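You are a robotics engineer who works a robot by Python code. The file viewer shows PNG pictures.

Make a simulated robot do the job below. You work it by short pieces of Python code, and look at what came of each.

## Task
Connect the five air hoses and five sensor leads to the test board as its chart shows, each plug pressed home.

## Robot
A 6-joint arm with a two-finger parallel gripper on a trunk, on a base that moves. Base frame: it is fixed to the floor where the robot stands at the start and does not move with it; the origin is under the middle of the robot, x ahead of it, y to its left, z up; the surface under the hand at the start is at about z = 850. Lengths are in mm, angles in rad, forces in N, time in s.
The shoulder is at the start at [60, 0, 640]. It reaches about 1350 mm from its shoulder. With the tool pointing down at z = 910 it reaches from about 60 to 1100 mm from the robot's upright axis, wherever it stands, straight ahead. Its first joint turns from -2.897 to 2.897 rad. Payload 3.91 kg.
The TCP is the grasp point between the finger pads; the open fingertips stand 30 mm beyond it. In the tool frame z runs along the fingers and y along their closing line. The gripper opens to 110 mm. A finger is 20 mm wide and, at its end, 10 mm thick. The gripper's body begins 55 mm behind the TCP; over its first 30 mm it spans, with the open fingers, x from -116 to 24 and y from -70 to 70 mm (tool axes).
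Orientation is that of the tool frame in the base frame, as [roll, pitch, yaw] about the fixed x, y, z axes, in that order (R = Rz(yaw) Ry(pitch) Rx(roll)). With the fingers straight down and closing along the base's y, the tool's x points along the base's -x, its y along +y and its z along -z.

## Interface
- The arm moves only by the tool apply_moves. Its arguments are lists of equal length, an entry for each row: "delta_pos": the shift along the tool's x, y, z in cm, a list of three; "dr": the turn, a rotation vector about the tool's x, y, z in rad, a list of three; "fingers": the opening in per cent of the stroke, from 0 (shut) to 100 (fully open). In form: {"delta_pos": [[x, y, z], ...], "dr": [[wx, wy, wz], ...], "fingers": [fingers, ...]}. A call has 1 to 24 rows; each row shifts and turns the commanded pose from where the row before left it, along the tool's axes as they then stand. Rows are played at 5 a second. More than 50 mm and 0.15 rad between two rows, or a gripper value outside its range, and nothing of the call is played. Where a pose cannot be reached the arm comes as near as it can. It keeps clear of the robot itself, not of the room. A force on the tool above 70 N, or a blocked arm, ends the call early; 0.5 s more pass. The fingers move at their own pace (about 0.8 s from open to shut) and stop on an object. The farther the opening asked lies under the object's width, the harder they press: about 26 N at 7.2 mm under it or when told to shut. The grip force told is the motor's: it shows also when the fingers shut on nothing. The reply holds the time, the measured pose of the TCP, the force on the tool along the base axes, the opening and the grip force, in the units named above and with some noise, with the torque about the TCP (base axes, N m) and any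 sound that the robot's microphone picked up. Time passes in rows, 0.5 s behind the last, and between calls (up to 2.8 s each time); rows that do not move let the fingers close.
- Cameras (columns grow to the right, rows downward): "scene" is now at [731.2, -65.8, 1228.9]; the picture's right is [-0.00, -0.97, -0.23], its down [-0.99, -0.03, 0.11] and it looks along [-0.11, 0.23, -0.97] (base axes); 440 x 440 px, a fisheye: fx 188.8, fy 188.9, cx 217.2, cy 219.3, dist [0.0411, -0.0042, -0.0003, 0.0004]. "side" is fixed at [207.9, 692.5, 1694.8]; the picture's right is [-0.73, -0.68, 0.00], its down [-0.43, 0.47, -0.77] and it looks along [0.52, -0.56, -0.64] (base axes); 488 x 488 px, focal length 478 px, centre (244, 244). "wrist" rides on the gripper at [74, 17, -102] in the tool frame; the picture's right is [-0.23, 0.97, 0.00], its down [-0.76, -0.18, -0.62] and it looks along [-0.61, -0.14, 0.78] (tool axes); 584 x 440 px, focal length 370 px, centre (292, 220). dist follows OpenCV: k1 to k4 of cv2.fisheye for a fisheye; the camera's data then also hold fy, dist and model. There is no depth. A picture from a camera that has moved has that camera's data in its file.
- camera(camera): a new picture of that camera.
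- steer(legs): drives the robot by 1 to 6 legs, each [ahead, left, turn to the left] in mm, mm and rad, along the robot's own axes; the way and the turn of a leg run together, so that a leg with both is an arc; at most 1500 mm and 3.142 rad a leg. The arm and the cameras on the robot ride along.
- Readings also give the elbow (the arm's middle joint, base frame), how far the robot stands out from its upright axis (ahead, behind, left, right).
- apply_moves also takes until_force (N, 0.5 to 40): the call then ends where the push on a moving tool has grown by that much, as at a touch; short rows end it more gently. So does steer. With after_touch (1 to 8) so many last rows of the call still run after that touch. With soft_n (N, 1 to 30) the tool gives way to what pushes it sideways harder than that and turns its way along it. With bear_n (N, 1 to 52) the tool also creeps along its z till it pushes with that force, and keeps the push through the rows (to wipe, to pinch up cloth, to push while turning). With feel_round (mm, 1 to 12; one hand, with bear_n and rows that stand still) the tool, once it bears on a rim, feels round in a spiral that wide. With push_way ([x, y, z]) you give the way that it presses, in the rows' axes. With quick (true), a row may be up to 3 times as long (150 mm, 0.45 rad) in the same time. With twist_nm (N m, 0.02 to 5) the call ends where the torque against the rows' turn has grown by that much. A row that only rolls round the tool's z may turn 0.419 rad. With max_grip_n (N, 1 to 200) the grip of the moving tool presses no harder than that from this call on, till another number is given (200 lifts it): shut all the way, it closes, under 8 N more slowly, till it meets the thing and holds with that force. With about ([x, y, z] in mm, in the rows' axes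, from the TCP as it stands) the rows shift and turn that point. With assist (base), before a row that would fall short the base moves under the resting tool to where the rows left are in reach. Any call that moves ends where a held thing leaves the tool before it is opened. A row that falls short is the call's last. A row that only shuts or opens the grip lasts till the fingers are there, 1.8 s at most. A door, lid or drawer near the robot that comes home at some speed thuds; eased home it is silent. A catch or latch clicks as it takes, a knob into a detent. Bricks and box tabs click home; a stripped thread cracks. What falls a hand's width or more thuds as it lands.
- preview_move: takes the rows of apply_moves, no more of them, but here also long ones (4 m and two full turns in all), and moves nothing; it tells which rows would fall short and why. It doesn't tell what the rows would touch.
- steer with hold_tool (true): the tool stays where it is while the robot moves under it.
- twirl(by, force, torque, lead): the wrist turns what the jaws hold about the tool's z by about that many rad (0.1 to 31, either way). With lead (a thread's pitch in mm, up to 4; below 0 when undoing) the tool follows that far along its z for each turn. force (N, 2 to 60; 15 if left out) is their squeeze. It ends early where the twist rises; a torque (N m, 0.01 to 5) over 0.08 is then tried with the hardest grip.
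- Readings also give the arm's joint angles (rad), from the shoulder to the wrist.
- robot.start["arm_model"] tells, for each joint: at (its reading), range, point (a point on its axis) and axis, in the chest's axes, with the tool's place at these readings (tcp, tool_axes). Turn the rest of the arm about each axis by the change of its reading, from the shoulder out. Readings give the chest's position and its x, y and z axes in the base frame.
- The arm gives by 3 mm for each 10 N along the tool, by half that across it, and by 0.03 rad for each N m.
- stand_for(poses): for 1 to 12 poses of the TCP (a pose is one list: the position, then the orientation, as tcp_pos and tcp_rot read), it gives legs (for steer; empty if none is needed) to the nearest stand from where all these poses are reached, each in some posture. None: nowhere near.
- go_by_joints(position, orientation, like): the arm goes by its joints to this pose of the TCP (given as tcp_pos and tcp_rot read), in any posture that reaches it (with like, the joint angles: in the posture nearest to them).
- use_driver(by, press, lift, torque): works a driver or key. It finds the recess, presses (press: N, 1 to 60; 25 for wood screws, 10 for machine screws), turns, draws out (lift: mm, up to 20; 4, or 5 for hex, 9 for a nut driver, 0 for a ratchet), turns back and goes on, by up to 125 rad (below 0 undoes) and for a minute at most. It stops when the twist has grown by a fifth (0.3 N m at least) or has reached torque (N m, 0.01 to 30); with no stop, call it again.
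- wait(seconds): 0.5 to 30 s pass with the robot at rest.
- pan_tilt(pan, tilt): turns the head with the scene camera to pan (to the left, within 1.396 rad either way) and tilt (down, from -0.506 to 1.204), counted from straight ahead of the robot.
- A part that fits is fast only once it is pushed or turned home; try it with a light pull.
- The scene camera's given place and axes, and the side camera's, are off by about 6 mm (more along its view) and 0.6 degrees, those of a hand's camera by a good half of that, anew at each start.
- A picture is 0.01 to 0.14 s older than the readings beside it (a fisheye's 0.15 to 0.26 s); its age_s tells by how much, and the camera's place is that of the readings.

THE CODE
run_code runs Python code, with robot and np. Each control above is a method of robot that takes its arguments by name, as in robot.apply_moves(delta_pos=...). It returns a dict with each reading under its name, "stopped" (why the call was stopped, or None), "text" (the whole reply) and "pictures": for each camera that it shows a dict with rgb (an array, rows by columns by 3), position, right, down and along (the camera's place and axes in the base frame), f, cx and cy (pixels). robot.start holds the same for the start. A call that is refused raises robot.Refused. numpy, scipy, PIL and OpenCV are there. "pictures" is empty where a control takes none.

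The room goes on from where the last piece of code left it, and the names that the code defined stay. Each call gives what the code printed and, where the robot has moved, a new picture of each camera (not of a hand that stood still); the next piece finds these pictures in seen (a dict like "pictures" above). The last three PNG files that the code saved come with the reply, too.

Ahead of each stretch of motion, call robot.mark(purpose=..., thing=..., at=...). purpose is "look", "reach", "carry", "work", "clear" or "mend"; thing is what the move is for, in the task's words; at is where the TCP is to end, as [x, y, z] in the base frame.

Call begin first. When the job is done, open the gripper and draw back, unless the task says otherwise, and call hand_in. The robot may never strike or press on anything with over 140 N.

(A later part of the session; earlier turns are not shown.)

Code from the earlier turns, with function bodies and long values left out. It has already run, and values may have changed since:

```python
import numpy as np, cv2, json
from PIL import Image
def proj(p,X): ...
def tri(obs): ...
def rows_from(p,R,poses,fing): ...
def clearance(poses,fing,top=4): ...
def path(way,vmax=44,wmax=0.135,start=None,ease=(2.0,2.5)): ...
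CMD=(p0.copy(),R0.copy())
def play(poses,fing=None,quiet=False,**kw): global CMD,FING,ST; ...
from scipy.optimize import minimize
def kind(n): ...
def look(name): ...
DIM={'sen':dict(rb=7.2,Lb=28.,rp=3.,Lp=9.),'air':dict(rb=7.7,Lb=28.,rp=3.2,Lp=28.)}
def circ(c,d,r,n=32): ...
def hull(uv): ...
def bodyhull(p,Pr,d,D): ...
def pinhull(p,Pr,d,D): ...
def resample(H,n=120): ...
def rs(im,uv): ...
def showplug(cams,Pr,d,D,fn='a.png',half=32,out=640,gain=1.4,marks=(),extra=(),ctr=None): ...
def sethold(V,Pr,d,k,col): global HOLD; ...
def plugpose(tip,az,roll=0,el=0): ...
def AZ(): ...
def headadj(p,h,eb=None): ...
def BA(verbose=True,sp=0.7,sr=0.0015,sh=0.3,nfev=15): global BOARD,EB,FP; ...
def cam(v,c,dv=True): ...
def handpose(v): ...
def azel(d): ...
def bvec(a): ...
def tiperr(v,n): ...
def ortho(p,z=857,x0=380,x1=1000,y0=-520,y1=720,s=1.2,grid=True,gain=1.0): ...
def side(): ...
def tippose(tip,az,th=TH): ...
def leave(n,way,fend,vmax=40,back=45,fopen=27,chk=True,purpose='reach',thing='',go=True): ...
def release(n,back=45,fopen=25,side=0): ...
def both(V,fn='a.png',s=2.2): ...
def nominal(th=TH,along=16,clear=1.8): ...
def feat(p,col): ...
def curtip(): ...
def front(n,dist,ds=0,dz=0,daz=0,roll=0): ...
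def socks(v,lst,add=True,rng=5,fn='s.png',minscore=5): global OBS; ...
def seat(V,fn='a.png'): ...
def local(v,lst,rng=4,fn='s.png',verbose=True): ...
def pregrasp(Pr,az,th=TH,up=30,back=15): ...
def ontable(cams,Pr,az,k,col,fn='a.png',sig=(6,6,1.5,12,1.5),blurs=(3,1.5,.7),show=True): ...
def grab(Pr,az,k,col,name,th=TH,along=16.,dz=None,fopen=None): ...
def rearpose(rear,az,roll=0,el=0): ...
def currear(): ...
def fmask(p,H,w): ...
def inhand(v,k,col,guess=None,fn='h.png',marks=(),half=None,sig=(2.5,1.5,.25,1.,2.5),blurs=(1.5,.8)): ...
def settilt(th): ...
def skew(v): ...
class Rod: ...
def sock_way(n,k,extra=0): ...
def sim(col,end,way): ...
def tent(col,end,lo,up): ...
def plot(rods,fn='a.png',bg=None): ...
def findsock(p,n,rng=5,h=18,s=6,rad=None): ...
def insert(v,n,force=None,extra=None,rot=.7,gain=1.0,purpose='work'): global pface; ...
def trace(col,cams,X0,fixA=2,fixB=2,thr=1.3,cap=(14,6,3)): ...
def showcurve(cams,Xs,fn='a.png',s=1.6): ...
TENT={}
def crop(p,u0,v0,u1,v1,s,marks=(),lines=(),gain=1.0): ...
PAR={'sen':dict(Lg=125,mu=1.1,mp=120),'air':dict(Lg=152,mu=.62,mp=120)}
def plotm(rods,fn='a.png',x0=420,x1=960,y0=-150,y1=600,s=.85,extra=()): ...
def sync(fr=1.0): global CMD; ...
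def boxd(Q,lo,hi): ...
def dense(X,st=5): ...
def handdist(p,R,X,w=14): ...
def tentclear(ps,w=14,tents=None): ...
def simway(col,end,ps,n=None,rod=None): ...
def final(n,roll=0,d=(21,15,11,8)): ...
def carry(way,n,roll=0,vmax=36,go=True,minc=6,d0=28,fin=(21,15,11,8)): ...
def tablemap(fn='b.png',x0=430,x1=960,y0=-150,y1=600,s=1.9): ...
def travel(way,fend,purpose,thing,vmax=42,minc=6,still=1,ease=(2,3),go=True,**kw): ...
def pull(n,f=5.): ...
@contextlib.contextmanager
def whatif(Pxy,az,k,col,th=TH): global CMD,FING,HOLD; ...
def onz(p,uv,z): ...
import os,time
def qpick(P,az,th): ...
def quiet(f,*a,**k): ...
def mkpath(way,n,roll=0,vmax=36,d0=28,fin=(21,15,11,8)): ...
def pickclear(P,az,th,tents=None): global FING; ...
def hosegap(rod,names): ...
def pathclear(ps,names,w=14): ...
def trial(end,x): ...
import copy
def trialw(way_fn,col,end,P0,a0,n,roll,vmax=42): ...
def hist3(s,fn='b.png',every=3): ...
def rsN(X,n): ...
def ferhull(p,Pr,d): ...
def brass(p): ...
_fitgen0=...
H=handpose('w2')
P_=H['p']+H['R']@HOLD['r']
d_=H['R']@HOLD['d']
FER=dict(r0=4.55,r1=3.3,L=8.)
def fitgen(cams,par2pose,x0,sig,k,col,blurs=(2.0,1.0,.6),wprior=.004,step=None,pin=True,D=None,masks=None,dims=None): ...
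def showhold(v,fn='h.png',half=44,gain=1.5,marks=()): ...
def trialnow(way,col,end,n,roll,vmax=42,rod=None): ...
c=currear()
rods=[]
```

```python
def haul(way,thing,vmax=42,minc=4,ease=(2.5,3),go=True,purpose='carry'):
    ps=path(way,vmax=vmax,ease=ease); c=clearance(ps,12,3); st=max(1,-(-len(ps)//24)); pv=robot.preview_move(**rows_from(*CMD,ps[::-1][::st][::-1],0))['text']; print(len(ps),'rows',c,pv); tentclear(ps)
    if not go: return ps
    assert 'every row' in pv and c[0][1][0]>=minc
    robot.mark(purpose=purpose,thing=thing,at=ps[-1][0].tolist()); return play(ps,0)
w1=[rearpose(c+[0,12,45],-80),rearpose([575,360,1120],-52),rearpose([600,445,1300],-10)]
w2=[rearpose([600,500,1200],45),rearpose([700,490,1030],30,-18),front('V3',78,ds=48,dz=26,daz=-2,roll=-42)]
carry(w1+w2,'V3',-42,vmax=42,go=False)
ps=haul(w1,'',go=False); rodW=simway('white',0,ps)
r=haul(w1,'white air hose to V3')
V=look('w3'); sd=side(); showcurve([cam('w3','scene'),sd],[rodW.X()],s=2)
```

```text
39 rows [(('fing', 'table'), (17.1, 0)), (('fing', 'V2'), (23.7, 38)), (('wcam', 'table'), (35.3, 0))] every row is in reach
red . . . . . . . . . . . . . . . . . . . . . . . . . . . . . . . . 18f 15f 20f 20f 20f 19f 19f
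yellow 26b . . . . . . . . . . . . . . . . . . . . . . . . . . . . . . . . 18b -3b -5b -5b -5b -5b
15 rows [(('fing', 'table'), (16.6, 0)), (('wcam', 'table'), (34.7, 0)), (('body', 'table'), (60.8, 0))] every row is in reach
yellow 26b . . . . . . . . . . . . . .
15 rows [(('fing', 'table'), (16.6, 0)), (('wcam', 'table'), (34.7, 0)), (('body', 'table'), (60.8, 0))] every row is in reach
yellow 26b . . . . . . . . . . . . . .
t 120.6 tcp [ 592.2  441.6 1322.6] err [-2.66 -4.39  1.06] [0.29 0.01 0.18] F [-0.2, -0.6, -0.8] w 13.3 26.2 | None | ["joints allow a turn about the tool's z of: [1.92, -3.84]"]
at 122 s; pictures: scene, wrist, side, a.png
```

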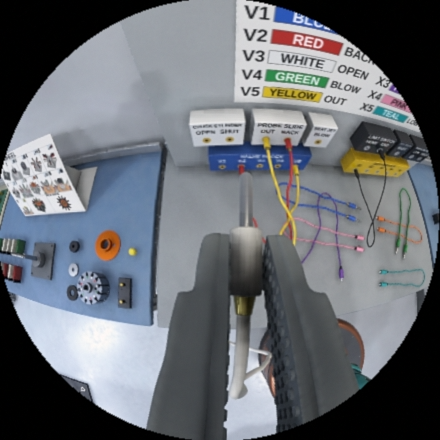

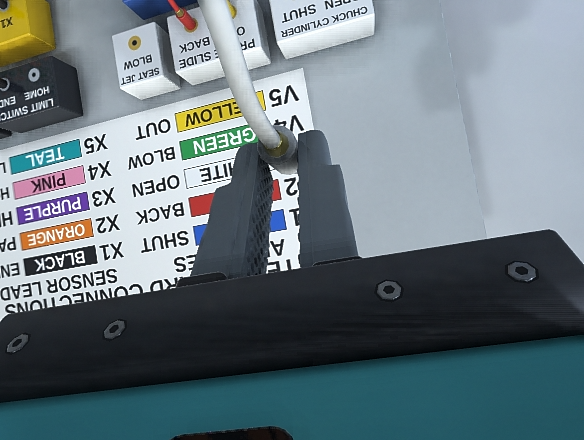

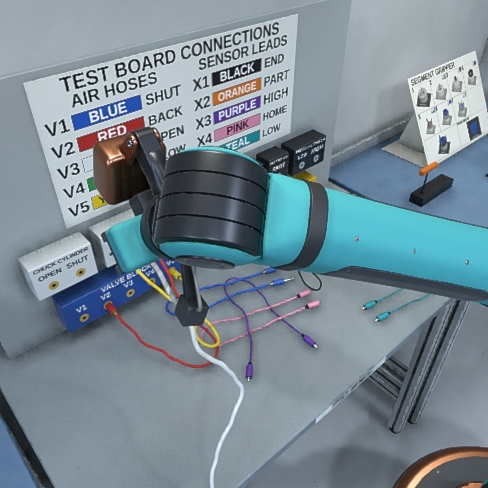

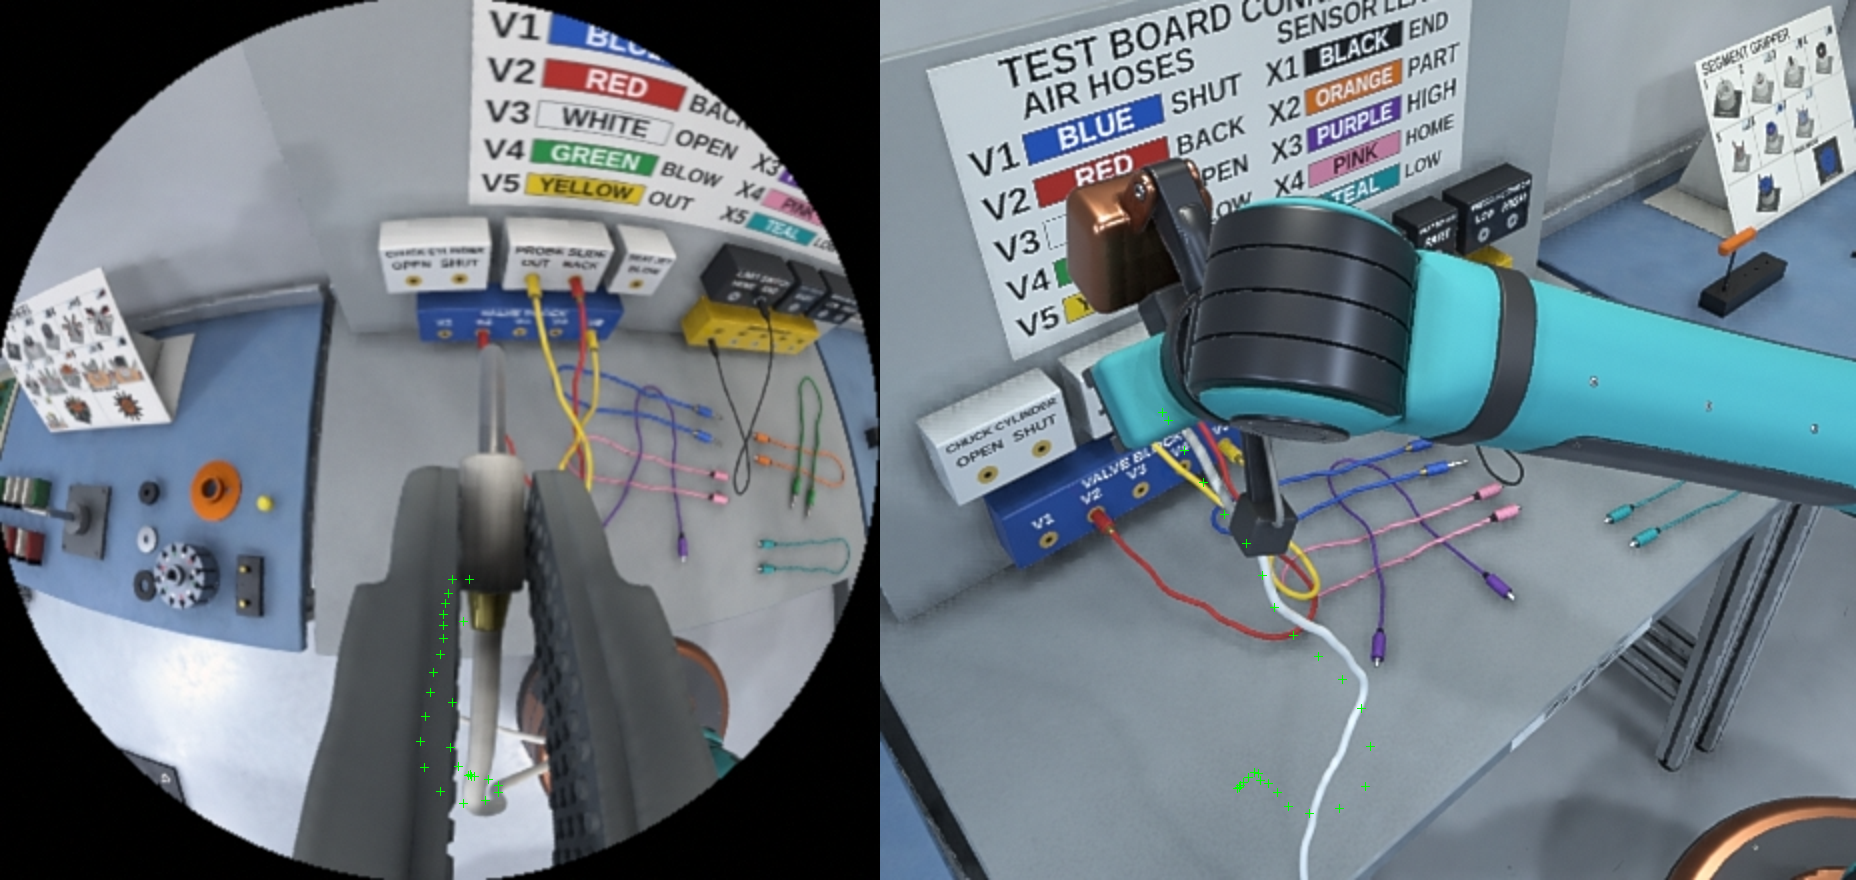

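```python
V=look('w4'); sd2=side(); print(V.keys())
Image.fromarray(np.hstack([crop(cam('w4','scene'),140,240,340,440,4.5),crop(sd2,120,288,320,488,4.5)])).save('a.png')
Image.fromarray(np.hstack([crop(cam('w3','scene'),140,240,340,440,4.5),crop(sd,120,288,320,488,4.5)])).save('b.png')
```

```text
dict_keys(['p', 'R', 'w', 'pics', 'rd'])
at 122 s; pictures: a.png, b.png
```

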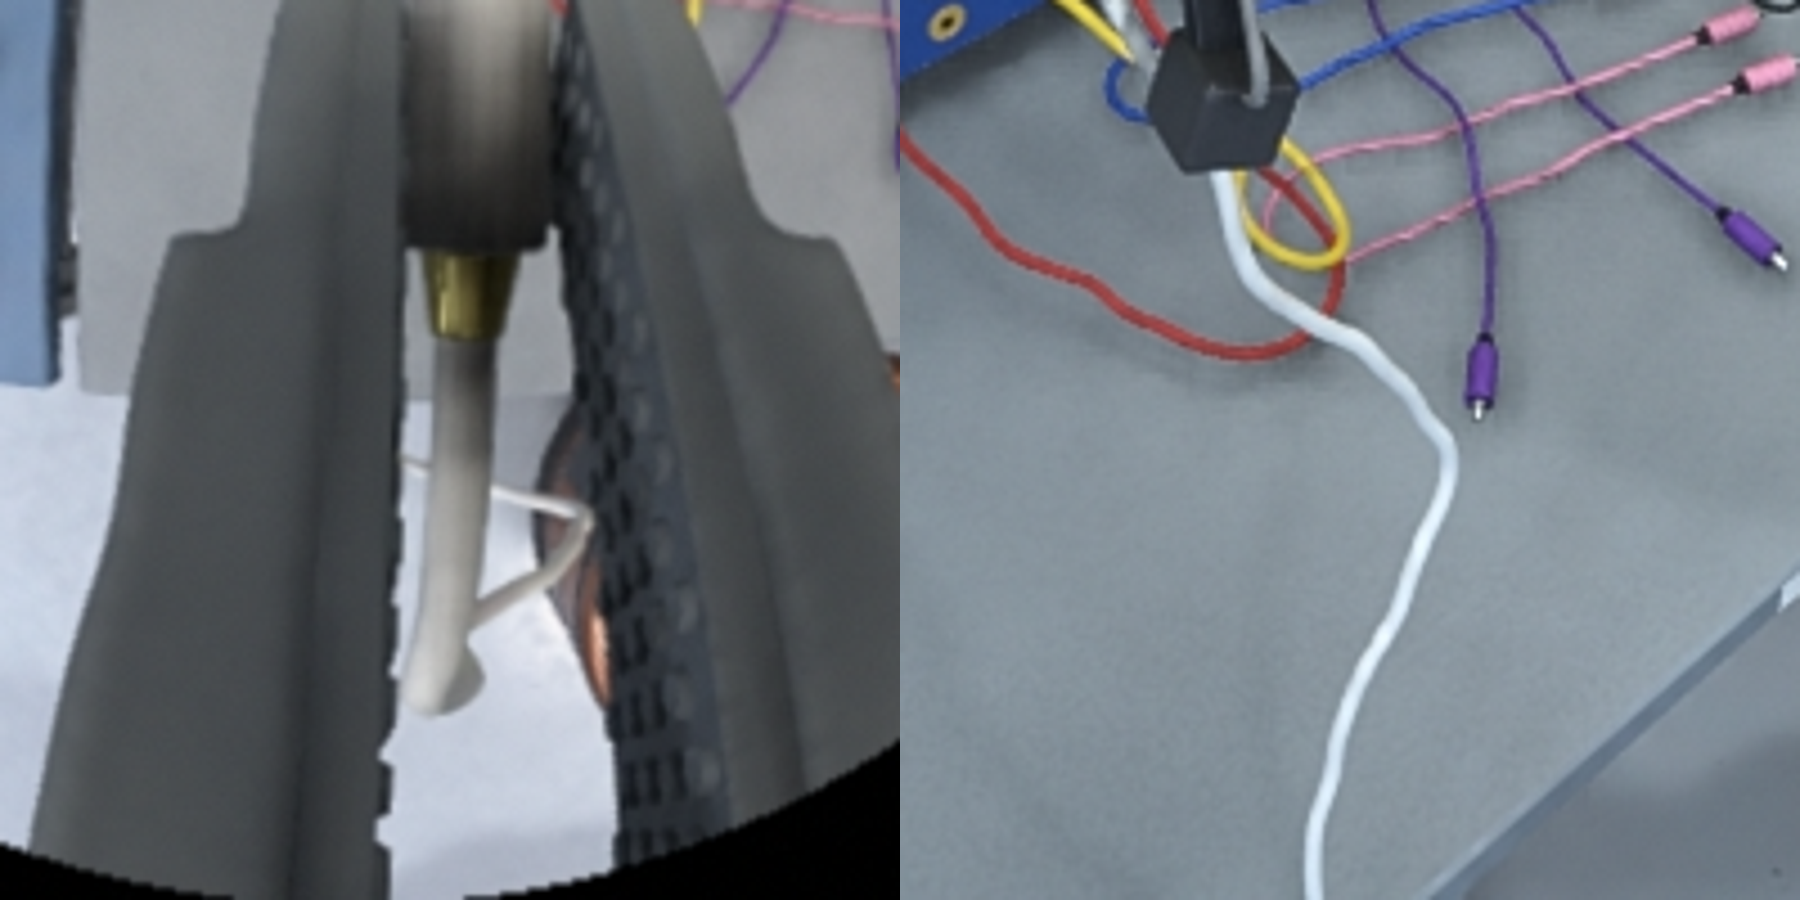

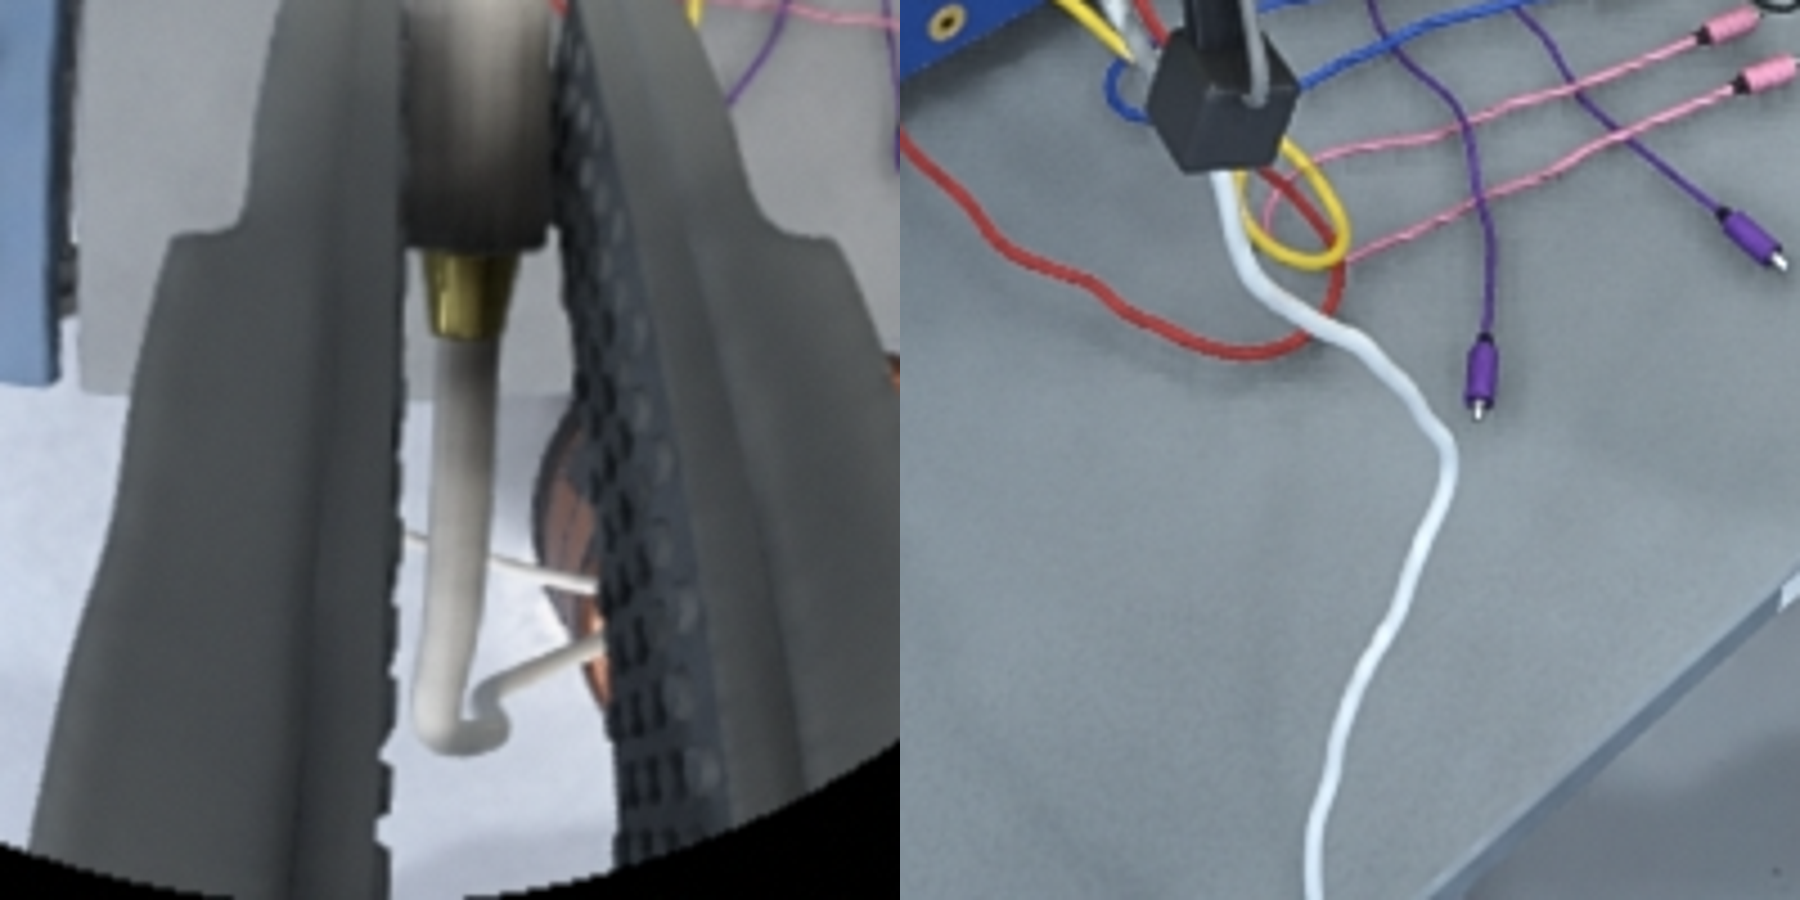

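```python
robot.mark(purpose='carry',thing='white air hose to V3',at=CMD[0].tolist())
ims=[]
for i in range(3):
    r=robot.wait(seconds=0.5); sd=side(); sc_=robot.camera(camera='scene')['pictures']['scene']; print(r['time_s'])
    ims.append(np.vstack([crop(sc_,140,240,340,440,3),crop(sd,120,288,320,488,3)]))
Image.fromarray(np.hstack(ims)).save('a.png')
```

```text
122.9
123.4
123.9
at 124 s; pictures: scene, wrist, side, a.png
```

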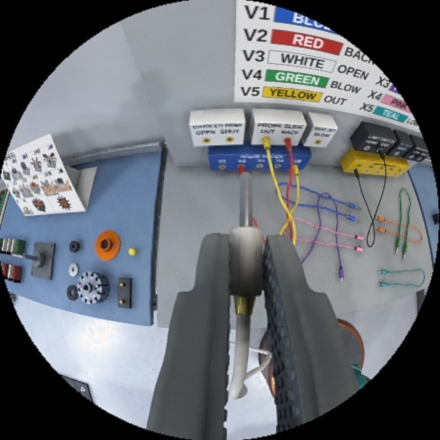

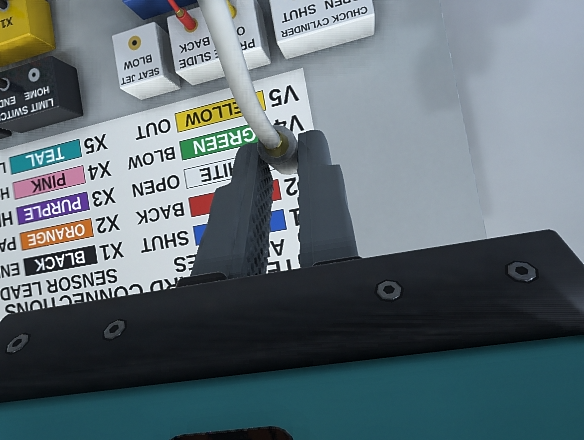

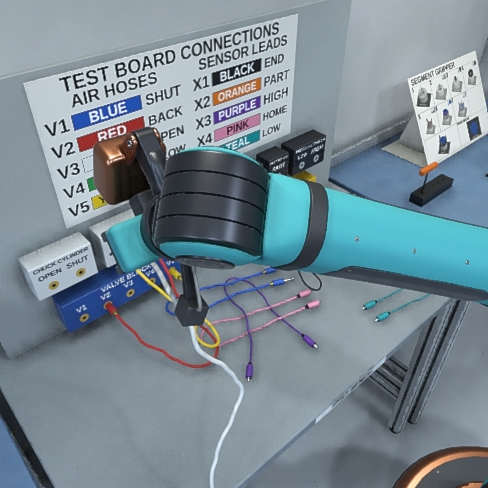

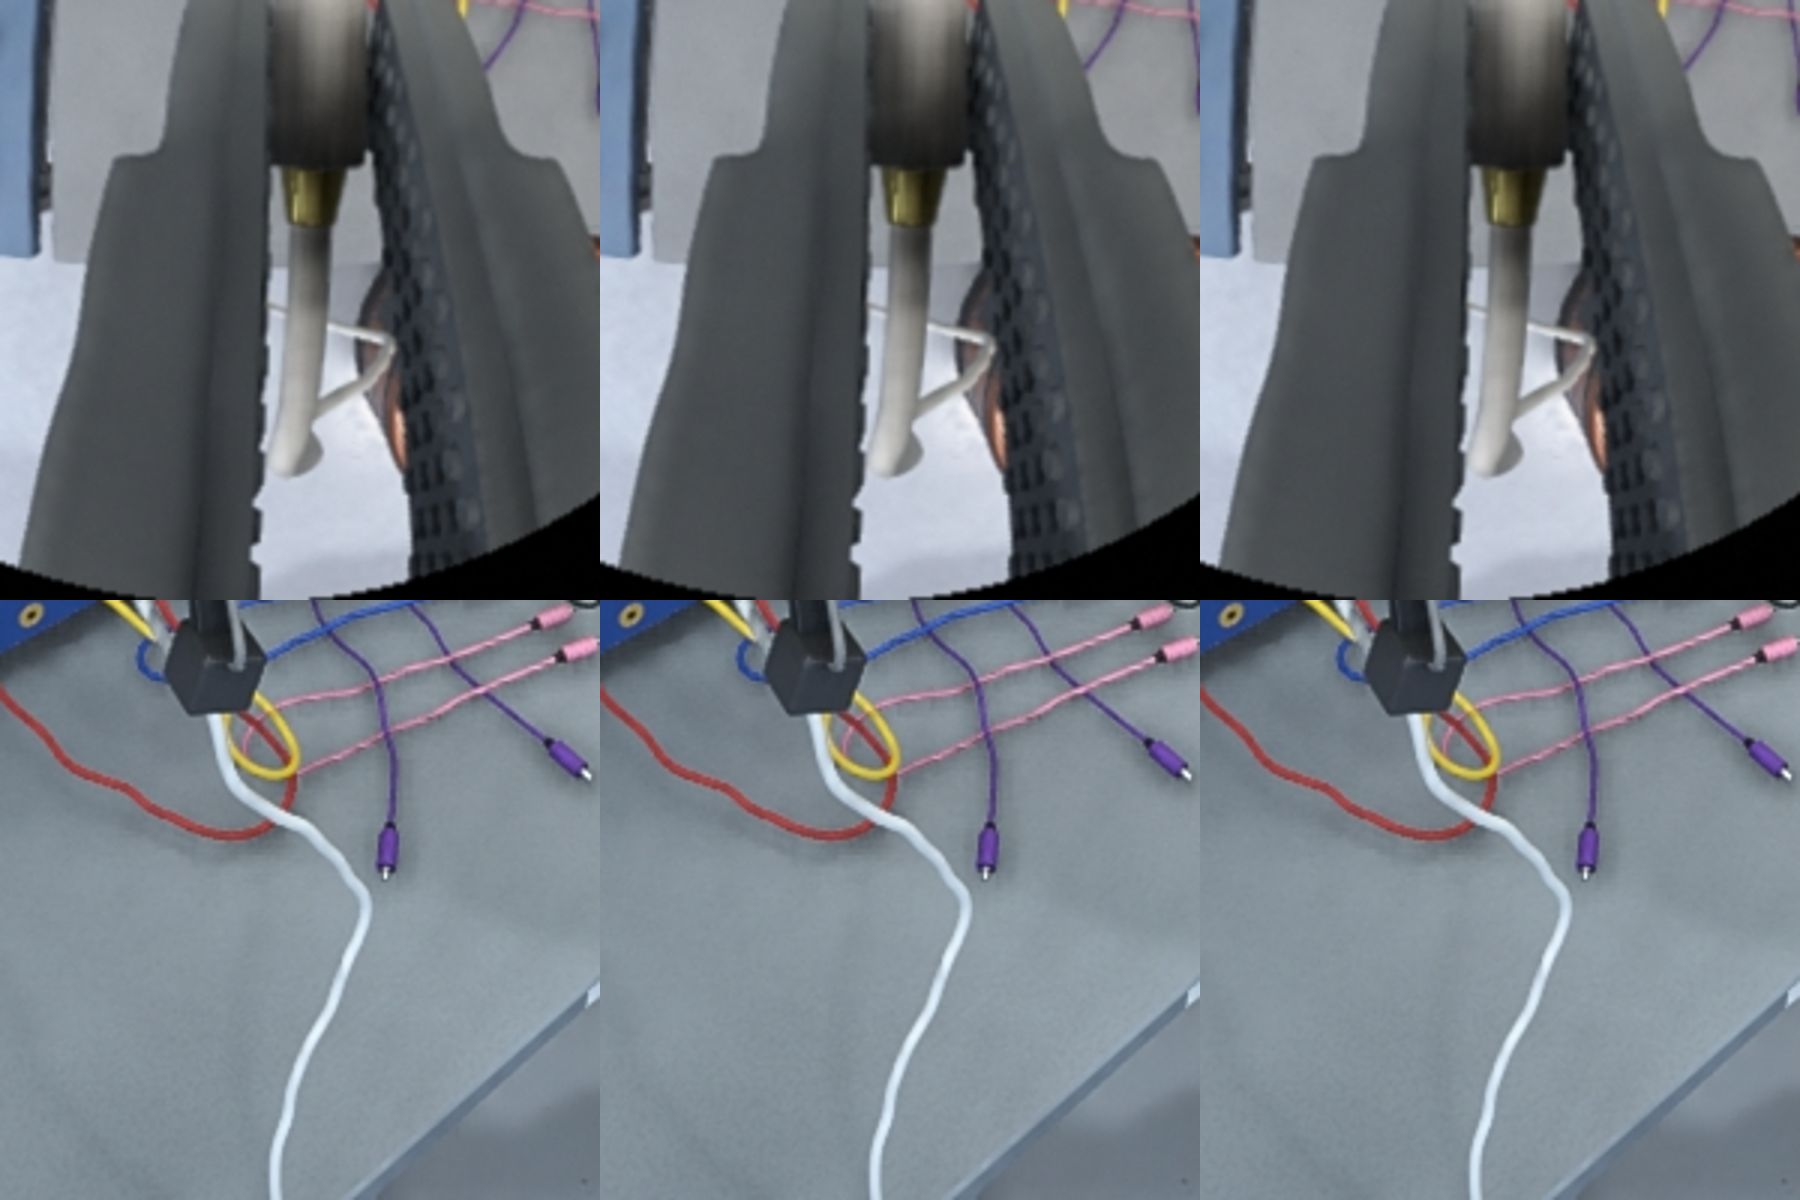

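```python
V=look('w4'); sd=side(); sc_=cam('w4','scene')
S=lambda u,v_:np.array([140+u/4.5,240+v_/4.5]); D_=lambda u,v_:np.array([120+(u-900)/4.5,288+v_/4.5])
scp=np.array([S(*a) for a in [(465,340),(455,520),(440,660),(425,700),(470,690),(470,625),(540,580),(590,520),(500,495),(405,462),(300,425),(200,390)]]); scd=dense(np.c_[scp*8,np.zeros(len(scp))])[:,:2]/8
for a in [(1220,175),(1232,235),(1255,278),(1350,340),(1410,390),(1450,450),(1420,560),(1380,640),(1340,730),(1315,820),(1315,895)]:
    o=[(tri([(sc_,u),(sd,D_(*a))]),u) for u in scd]; e=np.array([x[0][1][0] for x in o])
    idx=[i for i in range(len(e)) if e[i]<2.5 and e[i]==e[max(0,i-6):i+7].min()]
    print(a,[(o[i][0][0].round(0).tolist(),round(e[i],1),((o[i][1]-[140,240])*4.5).round(0).tolist()) for i in idx])
print(rodW.X().round(0)[::2], currear())
tablemap('b.png',380,1000,-100,760,1.5)
Image.fromarray(ortho(sc_,z=850,x0=380,x1=1000,y0=-100,y1=760,s=1.5)).save('a.png')
```

```text
(1220, 175) [([514.0, 449.0, 1236.0], np.float64(1.6), [439.0, 662.0]), ([511.0, 450.0, 1241.0], np.float64(0.0), [446.0, 695.0]), ([518.0, 444.0, 1230.0], np.float64(0.0), [470.0, 627.0]), ([534.0, 432.0, 1207.0], np.float64(0.1), [512.0, 498.0])]
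(1232, 235) [([509.0, 449.0, 1217.0], np.float64(0.0), [442.0, 640.0]), ([502.0, 454.0, 1228.0], np.float64(0.4), [425.0, 699.0]), ([511.0, 445.0, 1214.0], np.float64(2.1), [470.0, 625.0]), ([528.0, 434.0, 1187.0], np.float64(0.1), [493.0, 493.0])]
(1255, 278) [([500.0, 450.0, 1207.0], np.float64(0.0), [441.0, 654.0]), ([494.0, 454.0, 1216.0], np.float64(0.1), [425.0, 699.0]), ([503.0, 445.0, 1201.0], np.float64(2.0), [470.0, 625.0]), ([522.0, 432.0, 1171.0], np.float64(0.2), [496.0, 494.0])]
(1350, 340) [([490.0, 425.0, 1163.0], np.float64(0.1), [532.0, 585.0]), ([502.0, 415.0, 1142.0], np.float64(0.2), [553.0, 510.0])]
(1410, 390) [([484.0, 407.0, 1126.0], np.float64(0.1), [573.0, 540.0]), ([488.0, 403.0, 1119.0], np.float64(0.0), [580.0, 517.0])]
(1450, 450) [([473.0, 401.0, 1099.0], np.float64(0.1), [579.0, 533.0]), ([476.0, 398.0, 1093.0], np.float64(0.0), [582.0, 518.0])]
(1420, 560) [([440.0, 449.0, 1133.0], np.float64(0.1), [451.0, 694.0]), ([447.0, 442.0, 1116.0], np.float64(0.1), [470.0, 644.0]), ([451.0, 438.0, 1107.0], np.float64(0.0), [477.0, 620.0]), ([472.0, 416.0, 1055.0], np.float64(0.2), [515.0, 499.0])]
(1380, 640) [([469.0, 438.0, 1039.0], np.float64(0.0), [456.0, 500.0]), ([473.0, 434.0, 1029.0], np.float64(0.2), [461.0, 482.0])]
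(1340, 730) [([509.0, 419.0, 902.0], np.float64(2.2), [465.0, 340.0]), ([473.0, 453.0, 998.0], np.float64(0.2), [413.0, 465.0])]
(1315, 820) [([471.0, 469.0, 964.0], np.float64(0.3), [379.0, 453.0])]
(1315, 895) [([464.0, 478.0, 933.0], np.float64(0.2), [363.0, 447.0])]
[[ 600.  445. 1300.]
 [ 570.  453. 1293.]
 [ 536.  455. 1264.]
 [ 510.  452. 1228.]
 [ 486.  452. 1190.]
 [ 457.  439. 1158.]
 [ 425.  448. 1128.]
 [ 421.  480. 1103.]
 [ 456.  493. 1077.]
 [ 489.  482. 1048.]
 [ 515.  471. 1014.]
 [ 536.  467.  975.]
 [ 555.  462.  934.]
 [ 579.  451.  882.]] [ 600.  445. 1300.]
at 124 s; pictures: b.png, a.png
```

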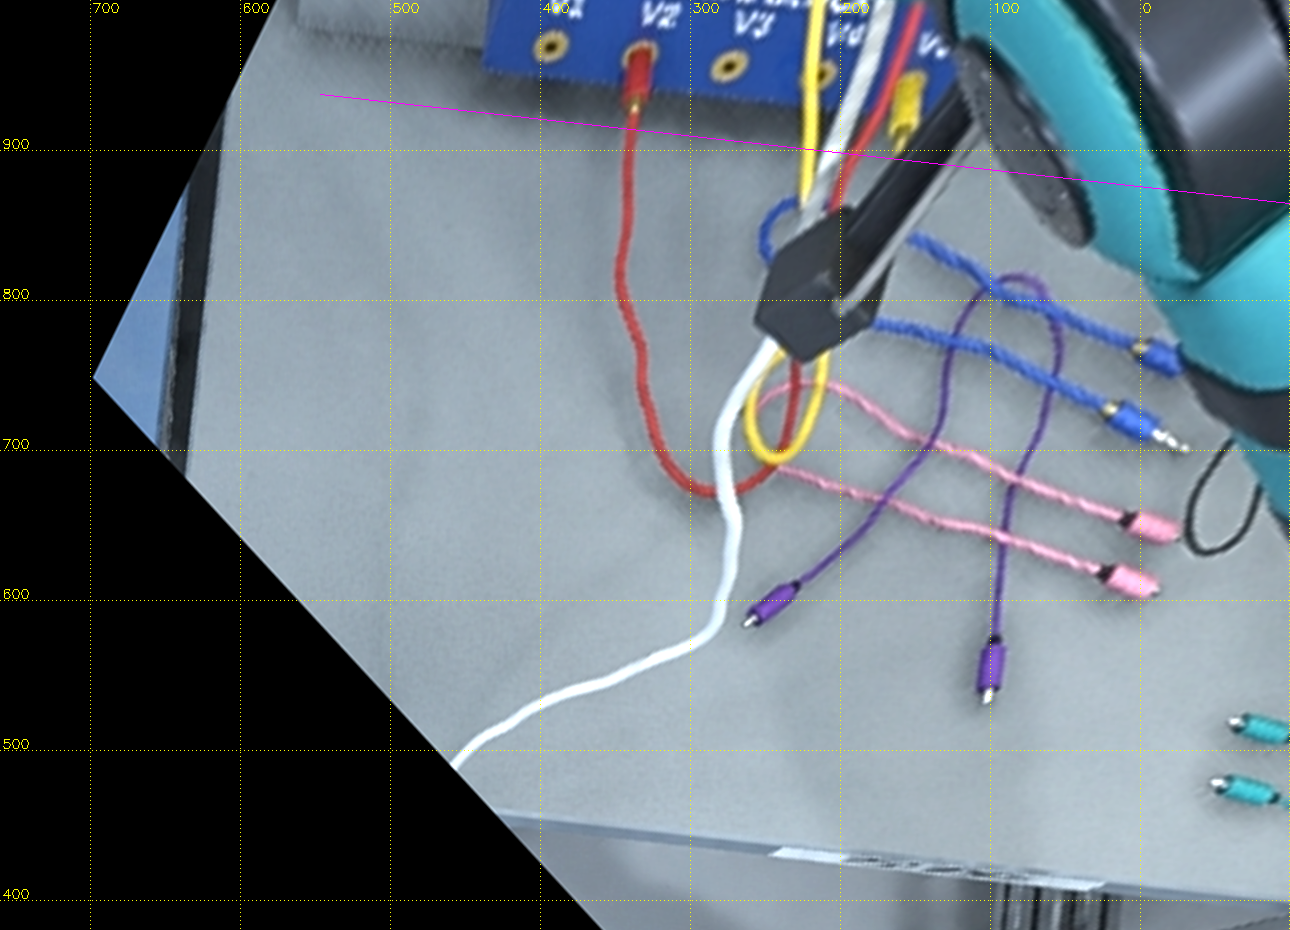

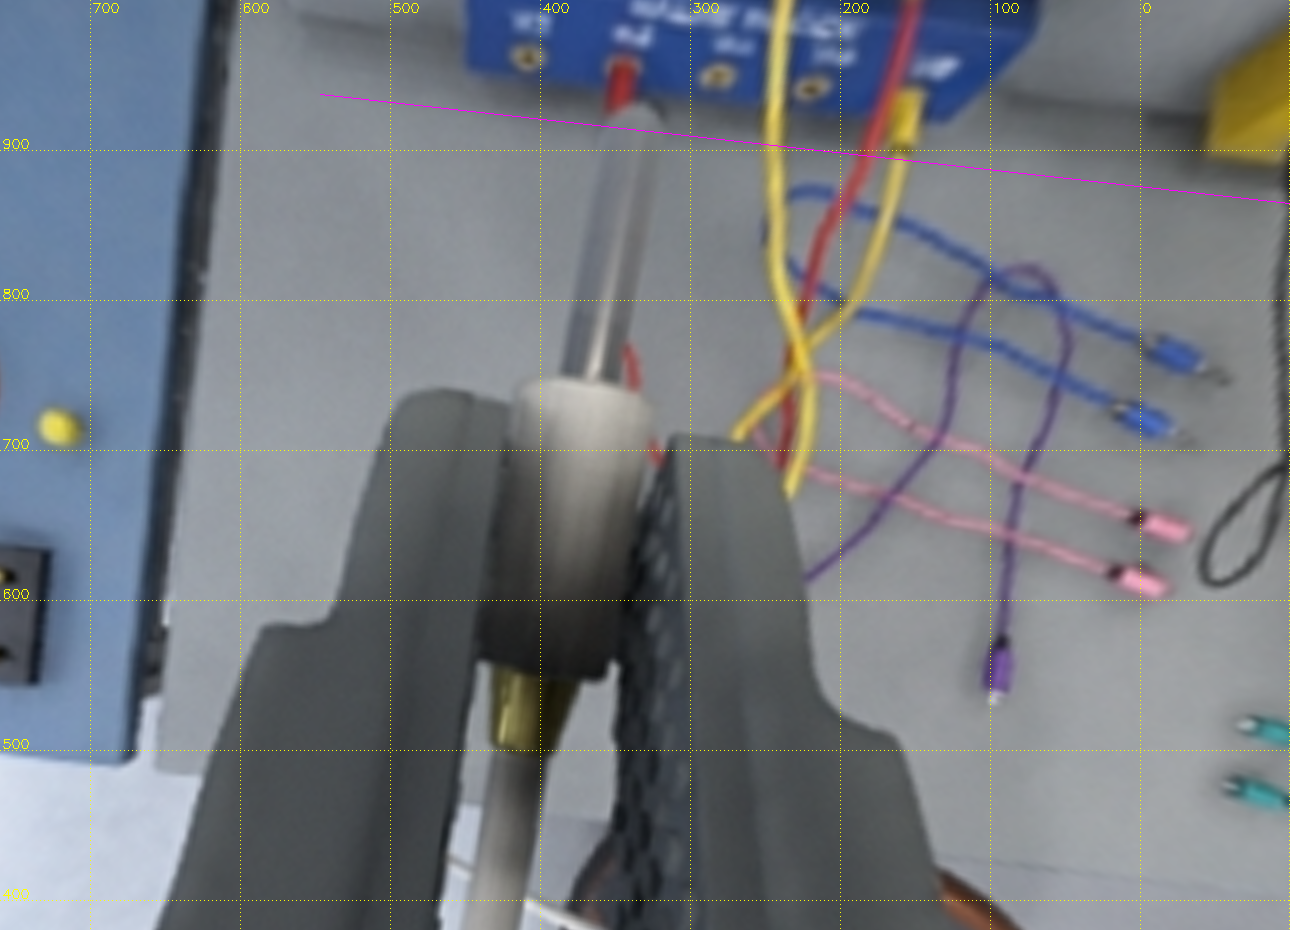

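```python
OBSW=np.array([[514,449,1236],[509,449,1217],[500,450,1207],[490,425,1163],[485,405,1123],[475,400,1095],[472,416,1055],[473,434,1029],[473,453,998],[471,469,964],[464,478,933]],float)
def hang(Lg,mp,rest,gj=.7,dz=400):
    s=Rod('white',0,Lg=Lg,mu=.3,mp=mp,rest=rest,gj=gj); s.carry([(575,360,1120,-52),(600,445,1300+dz,-10)],ds=25,da=8)
    for i in range(8): s.step(s.p0,s.R[0].copy())
    X=s.X()-[0,0,dz]; Xd=dense(X); return np.linalg.norm(OBSW[:,None]-Xd[None],axis=2).min(1),X,s
for Lg,mp,rest in [(152,120,1),(152,400,1),(152,800,1),(110,120,1),(110,400,1),(152,120,.5),(152,400,.5),(180,800,1),(130,250,.7)]:
    e,X,s=hang(Lg,mp,rest); print(Lg,mp,rest,'rms',np.sqrt((e**2).mean()).round(1),e.round(0),'end',X[-2].round(0),X[-1].round(0))
```

```text
152 120 1 rms 47.4 [ 5.  7.  6. 21. 48. 62. 57. 43. 44. 63. 84.] end [564. 456. 913.] [579. 450. 881.]
152 400 1 rms 32.1 [15. 12. 17. 15. 25. 35. 49. 44. 33. 33. 46.] end [516. 503. 852.] [522. 505. 816.]
152 800 1 rms 28.9 [26. 27. 34. 35. 28. 27. 22. 23. 26. 30. 36.] end [480. 473. 813.] [476. 477. 777.]
110 120 1 rms 30.9 [27. 26. 33. 39. 35. 33. 16. 13. 19. 34. 48.] end [530. 500. 817.] [536. 505. 782.]
110 400 1 rms 69.3 [38. 40. 48. 59. 64. 72. 73. 76. 81. 87. 97.] end [575. 455. 791.] [580. 457. 755.]
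152 120 0.5 rms 16.3 [ 9.  6. 11. 15. 20. 20.  6.  8. 14. 21. 31.] end [505. 500. 820.] [509. 509. 785.]
152 400 0.5 rms 43.7 [19. 19. 26. 32. 35. 41. 40. 45. 54. 62. 73.] end [540. 457. 799.] [543. 461. 763.]
180 800 1 rms 33.2 [12. 11. 15.  4. 20. 30. 22.  4. 30. 54. 77.] end [533. 417. 856.] [541. 412. 821.]
130 250 0.7 rms 27.2 [24. 23. 30. 35. 35. 36. 23. 19. 20. 21. 28.] end [488. 489. 804.] [487. 494. 768.]
at 124 s; pictures: none, as the robot has not moved
```

```python
t0=time.time(); LOG=[]
rng=np.random.default_rng(1)
while time.time()-t0<55:
    if len(LOG)<22: x=np.array([rng.uniform(130,210),np.exp(rng.uniform(np.log(80),np.log(900))),rng.uniform(.3,1),np.exp(rng.uniform(np.log(.15),np.log(1.2)))])
    else:
        b=sorted(LOG,key=lambda a:a[0])[int(rng.integers(3))][1]; x=b*np.exp(rng.normal(size=4)*[.04,.2,.1,.25]); x[2]=min(x[2],1)
    e,X,s=hang(*x); LOG.append((np.sqrt((e**2).mean()),x,X[-1]))
for a in sorted(LOG,key=lambda a:a[0])[:10]: print(round(a[0],1),a[1].round(2),a[2].round(0))
print(len(LOG))
```

```text
12.1 [203.47 614.     0.61   1.19] [486. 494. 799.]
12.2 [185.92 411.75   0.67   1.11] [494. 501. 805.]
12.4 [218.91 919.66   0.55   1.31] [484. 484. 788.]
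13.0 [217.75 727.7    0.52   1.24] [477. 492. 795.]
13.3 [194.64 593.7    0.58   1.56] [488. 488. 788.]
14.1 [179.35 431.71   0.71   1.05] [501. 495. 801.]
14.7 [185.32 489.77   0.76   1.54] [495. 497. 807.]
14.9 [184.39 482.72   0.76   1.53] [495. 497. 807.]
15.2 [ 216.33 1016.68    0.51    1.23] [489. 478. 780.]
16.2 [183.64 533.24   0.78   1.15] [502. 491. 805.]
51
at 124 s; pictures: none, as the robot has not moved
```

```python
PAR['air']=dict(Lg=200,mu=.6,mp=600,rest=.62,gj=1.2)
e,X,rodW=hang(200,600,.62,1.2); rodW.mu=.6
def trialh(way,n,roll,rod,vmax=42,skip=3):
    global CMD
    ps=mkpath(way,n,roll,vmax=vmax); s=copy.deepcopy(rod); Rrel=CMD[1].T@s.R[0]; sv=CMD
    try:
        CMD=ps[skip]; s.p0=CMD[0]+CMD[1]@HOLD['r']; s.R[0]=CMD[1]@Rrel; s=simway(s.col,0,ps[skip+1:],n,rod=s)
    finally: CMD=sv
    s.ps=ps; P,a=s.loose(); E=np.array([X[-1] for X in s.hist]); low=E[:,2]<870
    print(len(ps),'rows; loose',P.round(0),round(a),'hose-yellow',round(hosegap(s,['yellow'])),'touch',E[low][0].round(0),'tip ymax',E[low,1].max().round(0),'xmin',E[low,0].min().round(0)); return s
rods=[]
for top,td,mid,low in [([690,490,1410,-5],[750,510,1350,5],[760,470,1180,10],[770,440,1020,5]),([690,490,1410,0],[750,500,1350,20],[750,440,1180,30],[760,430,1020,15]),
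                       ([690,490,1410,0],[760,520,1350,10],[740,430,1180,20],[750,430,1020,10]),([700,480,1410,-10],[780,500,1350,-10],[780,460,1180,-10],[780,440,1020,-8]),
                       ([680,500,1410,0],[730,520,1350,15],[720,450,1180,30],[740,440,1020,15]),([700,500,1410,0],[780,540,1350,15],[760,470,1180,30],[760,440,1020,15])]:
    rods.append(trialh([rearpose([612,452,1375],-10),rearpose(top[:3],top[3]),rearpose(td[:3],td[3]),rearpose(mid[:3],mid[3],-5),rearpose(low[:3],low[3],-25),front('V3',70,ds=42,dz=24,daz=0,roll=-42)],'V3',-42,rodW))
quiet(plotm,rods,'a.png',y0=0,y1=720); hist3(rods[1],every=2)
```

```text
25 rows; loose [612. 511. 851.] 77 hose-yellow 23 touch [626. 529. 860.] tip ymax 537.0 xmin 619.0
26 rows; loose [613. 472. 851.] 76 hose-yellow 12 touch [621. 493. 870.] tip ymax 498.0 xmin 619.0
26 rows; loose [618. 508. 851.] 75 hose-yellow 23 touch [630. 528. 868.] tip ymax 534.0 xmin 625.0
25 rows; loose [640. 534. 851.] 70 hose-yellow 35 touch [659. 545. 851.] tip ymax 559.0 xmin 649.0
26 rows; loose [593. 499. 851.] 82 hose-yellow 20 touch [604. 518. 854.] tip ymax 526.0 xmin 597.0
27 rows; loose [641. 518. 851.] 69 hose-yellow 27 touch [654. 537. 854.] tip ymax 544.0 xmin 651.0
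at 124 s; pictures: a.png, b.png
```

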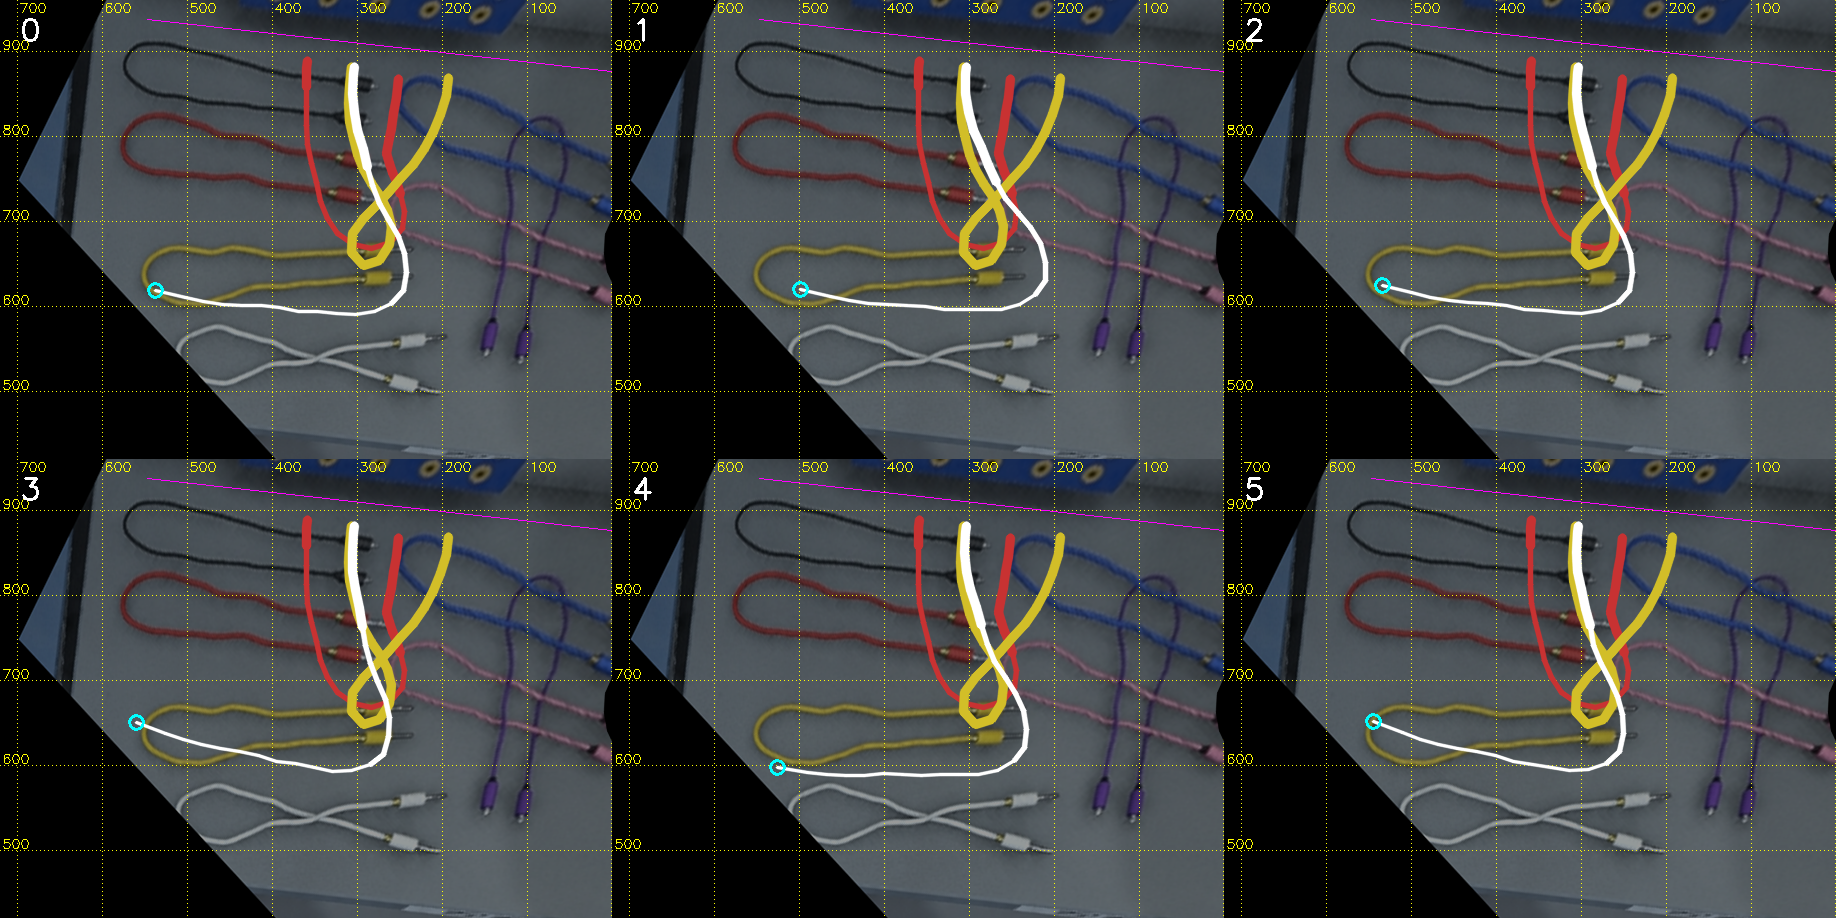

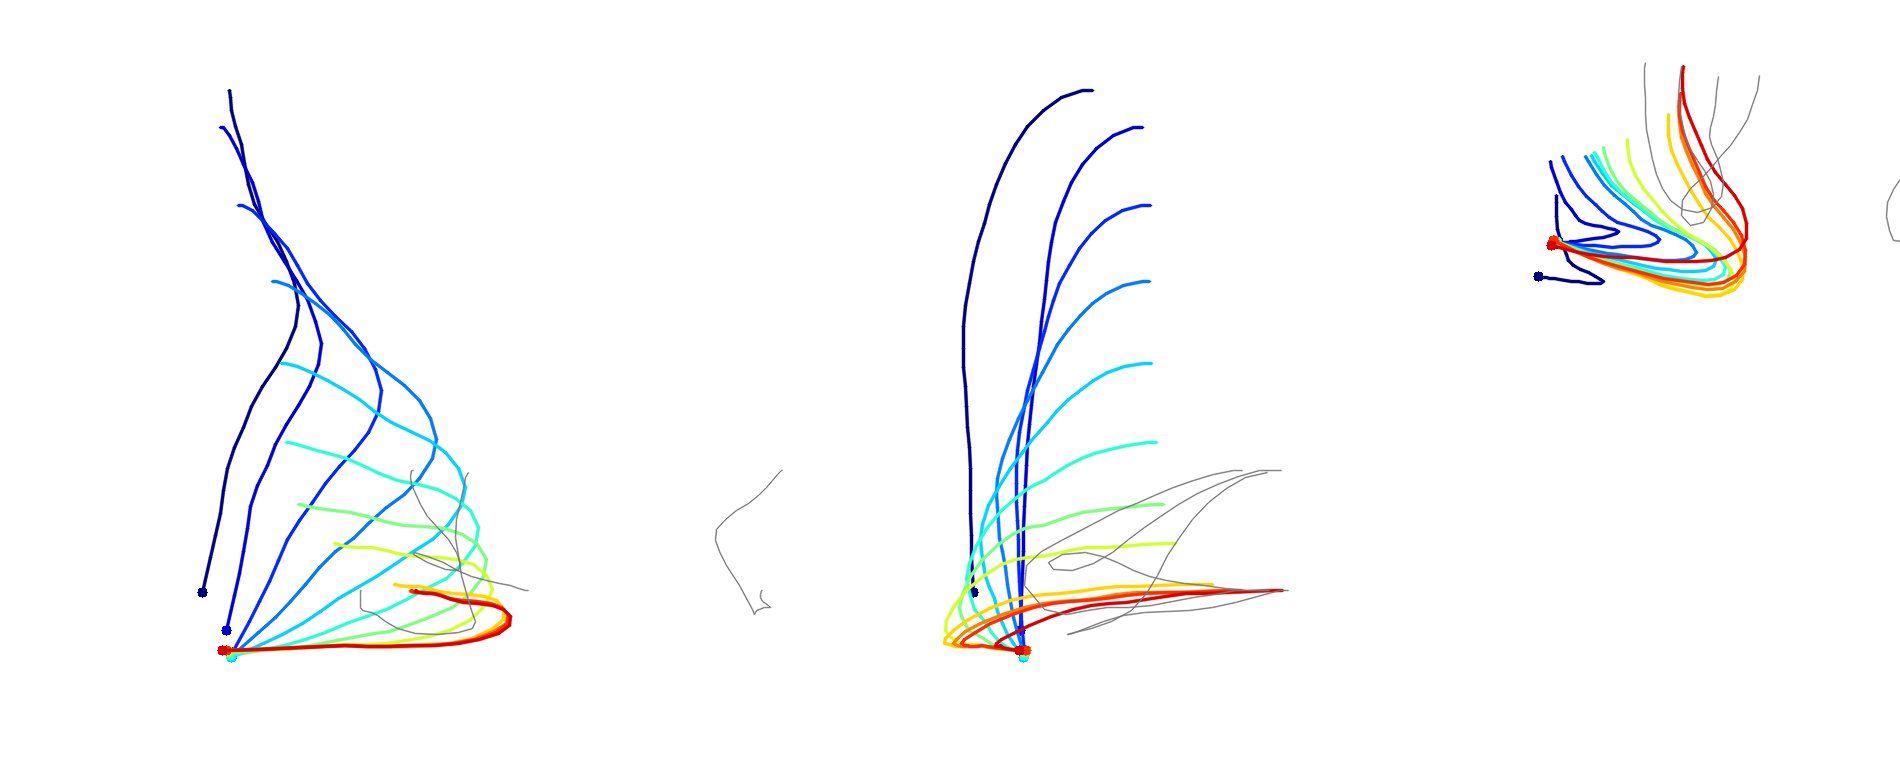

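```python
wA=[rearpose([608,450,1378],-10),rearpose([700,478,1412],-10),rearpose([785,497,1355],-12),rearpose([785,485,1180],-14,-5)]
wB=[rearpose([785,460,1020],-12,-25),front('V3',70,ds=42,dz=24,daz=-2,roll=-42)]
s_=trialh(wA+wB,'V3',-42,rodW)
wA2=wA+[rearpose([785,470,1080],-13,-16)]
r=haul(wA2,'white air hose to V3',vmax=36)
V=look('w5'); sd=side(); showcurve([cam('w5','scene'),sd],[s_.hist[12]],s=2)
```

```text
26 rows; loose [654. 546. 851.] 67 hose-yellow 41 touch [674. 548. 857.] tip ymax 571.0 xmin 664.0
18 rows [(('fing', 'upV'), (116.4, 17)), (('head', 'upV'), (148.0, 17)), (('fing', 'OUT'), (161.3, 17))] would fall short: row 6, 7, 8 (row 6: the arm is stretched; short by 22.0 mm and 0.0 rad; another posture of the arm reaches the last pose; with assist the robot looks for a place from which the rows are in reach)
Traceback (most recent call last):
  File "code101", line 5, in <module>
    r=haul(wA2,'white air hose to V3',vmax=36)
  File "code94", line 4, in haul
    assert 'every row' in pv and c[0][1][0]>=minc
           ^^^^^^^^^^^^^^^^^^^^^^^^^^^^^^^^^^^^^^
AssertionError
at 124 s; pictures: scene, wrist, side
```

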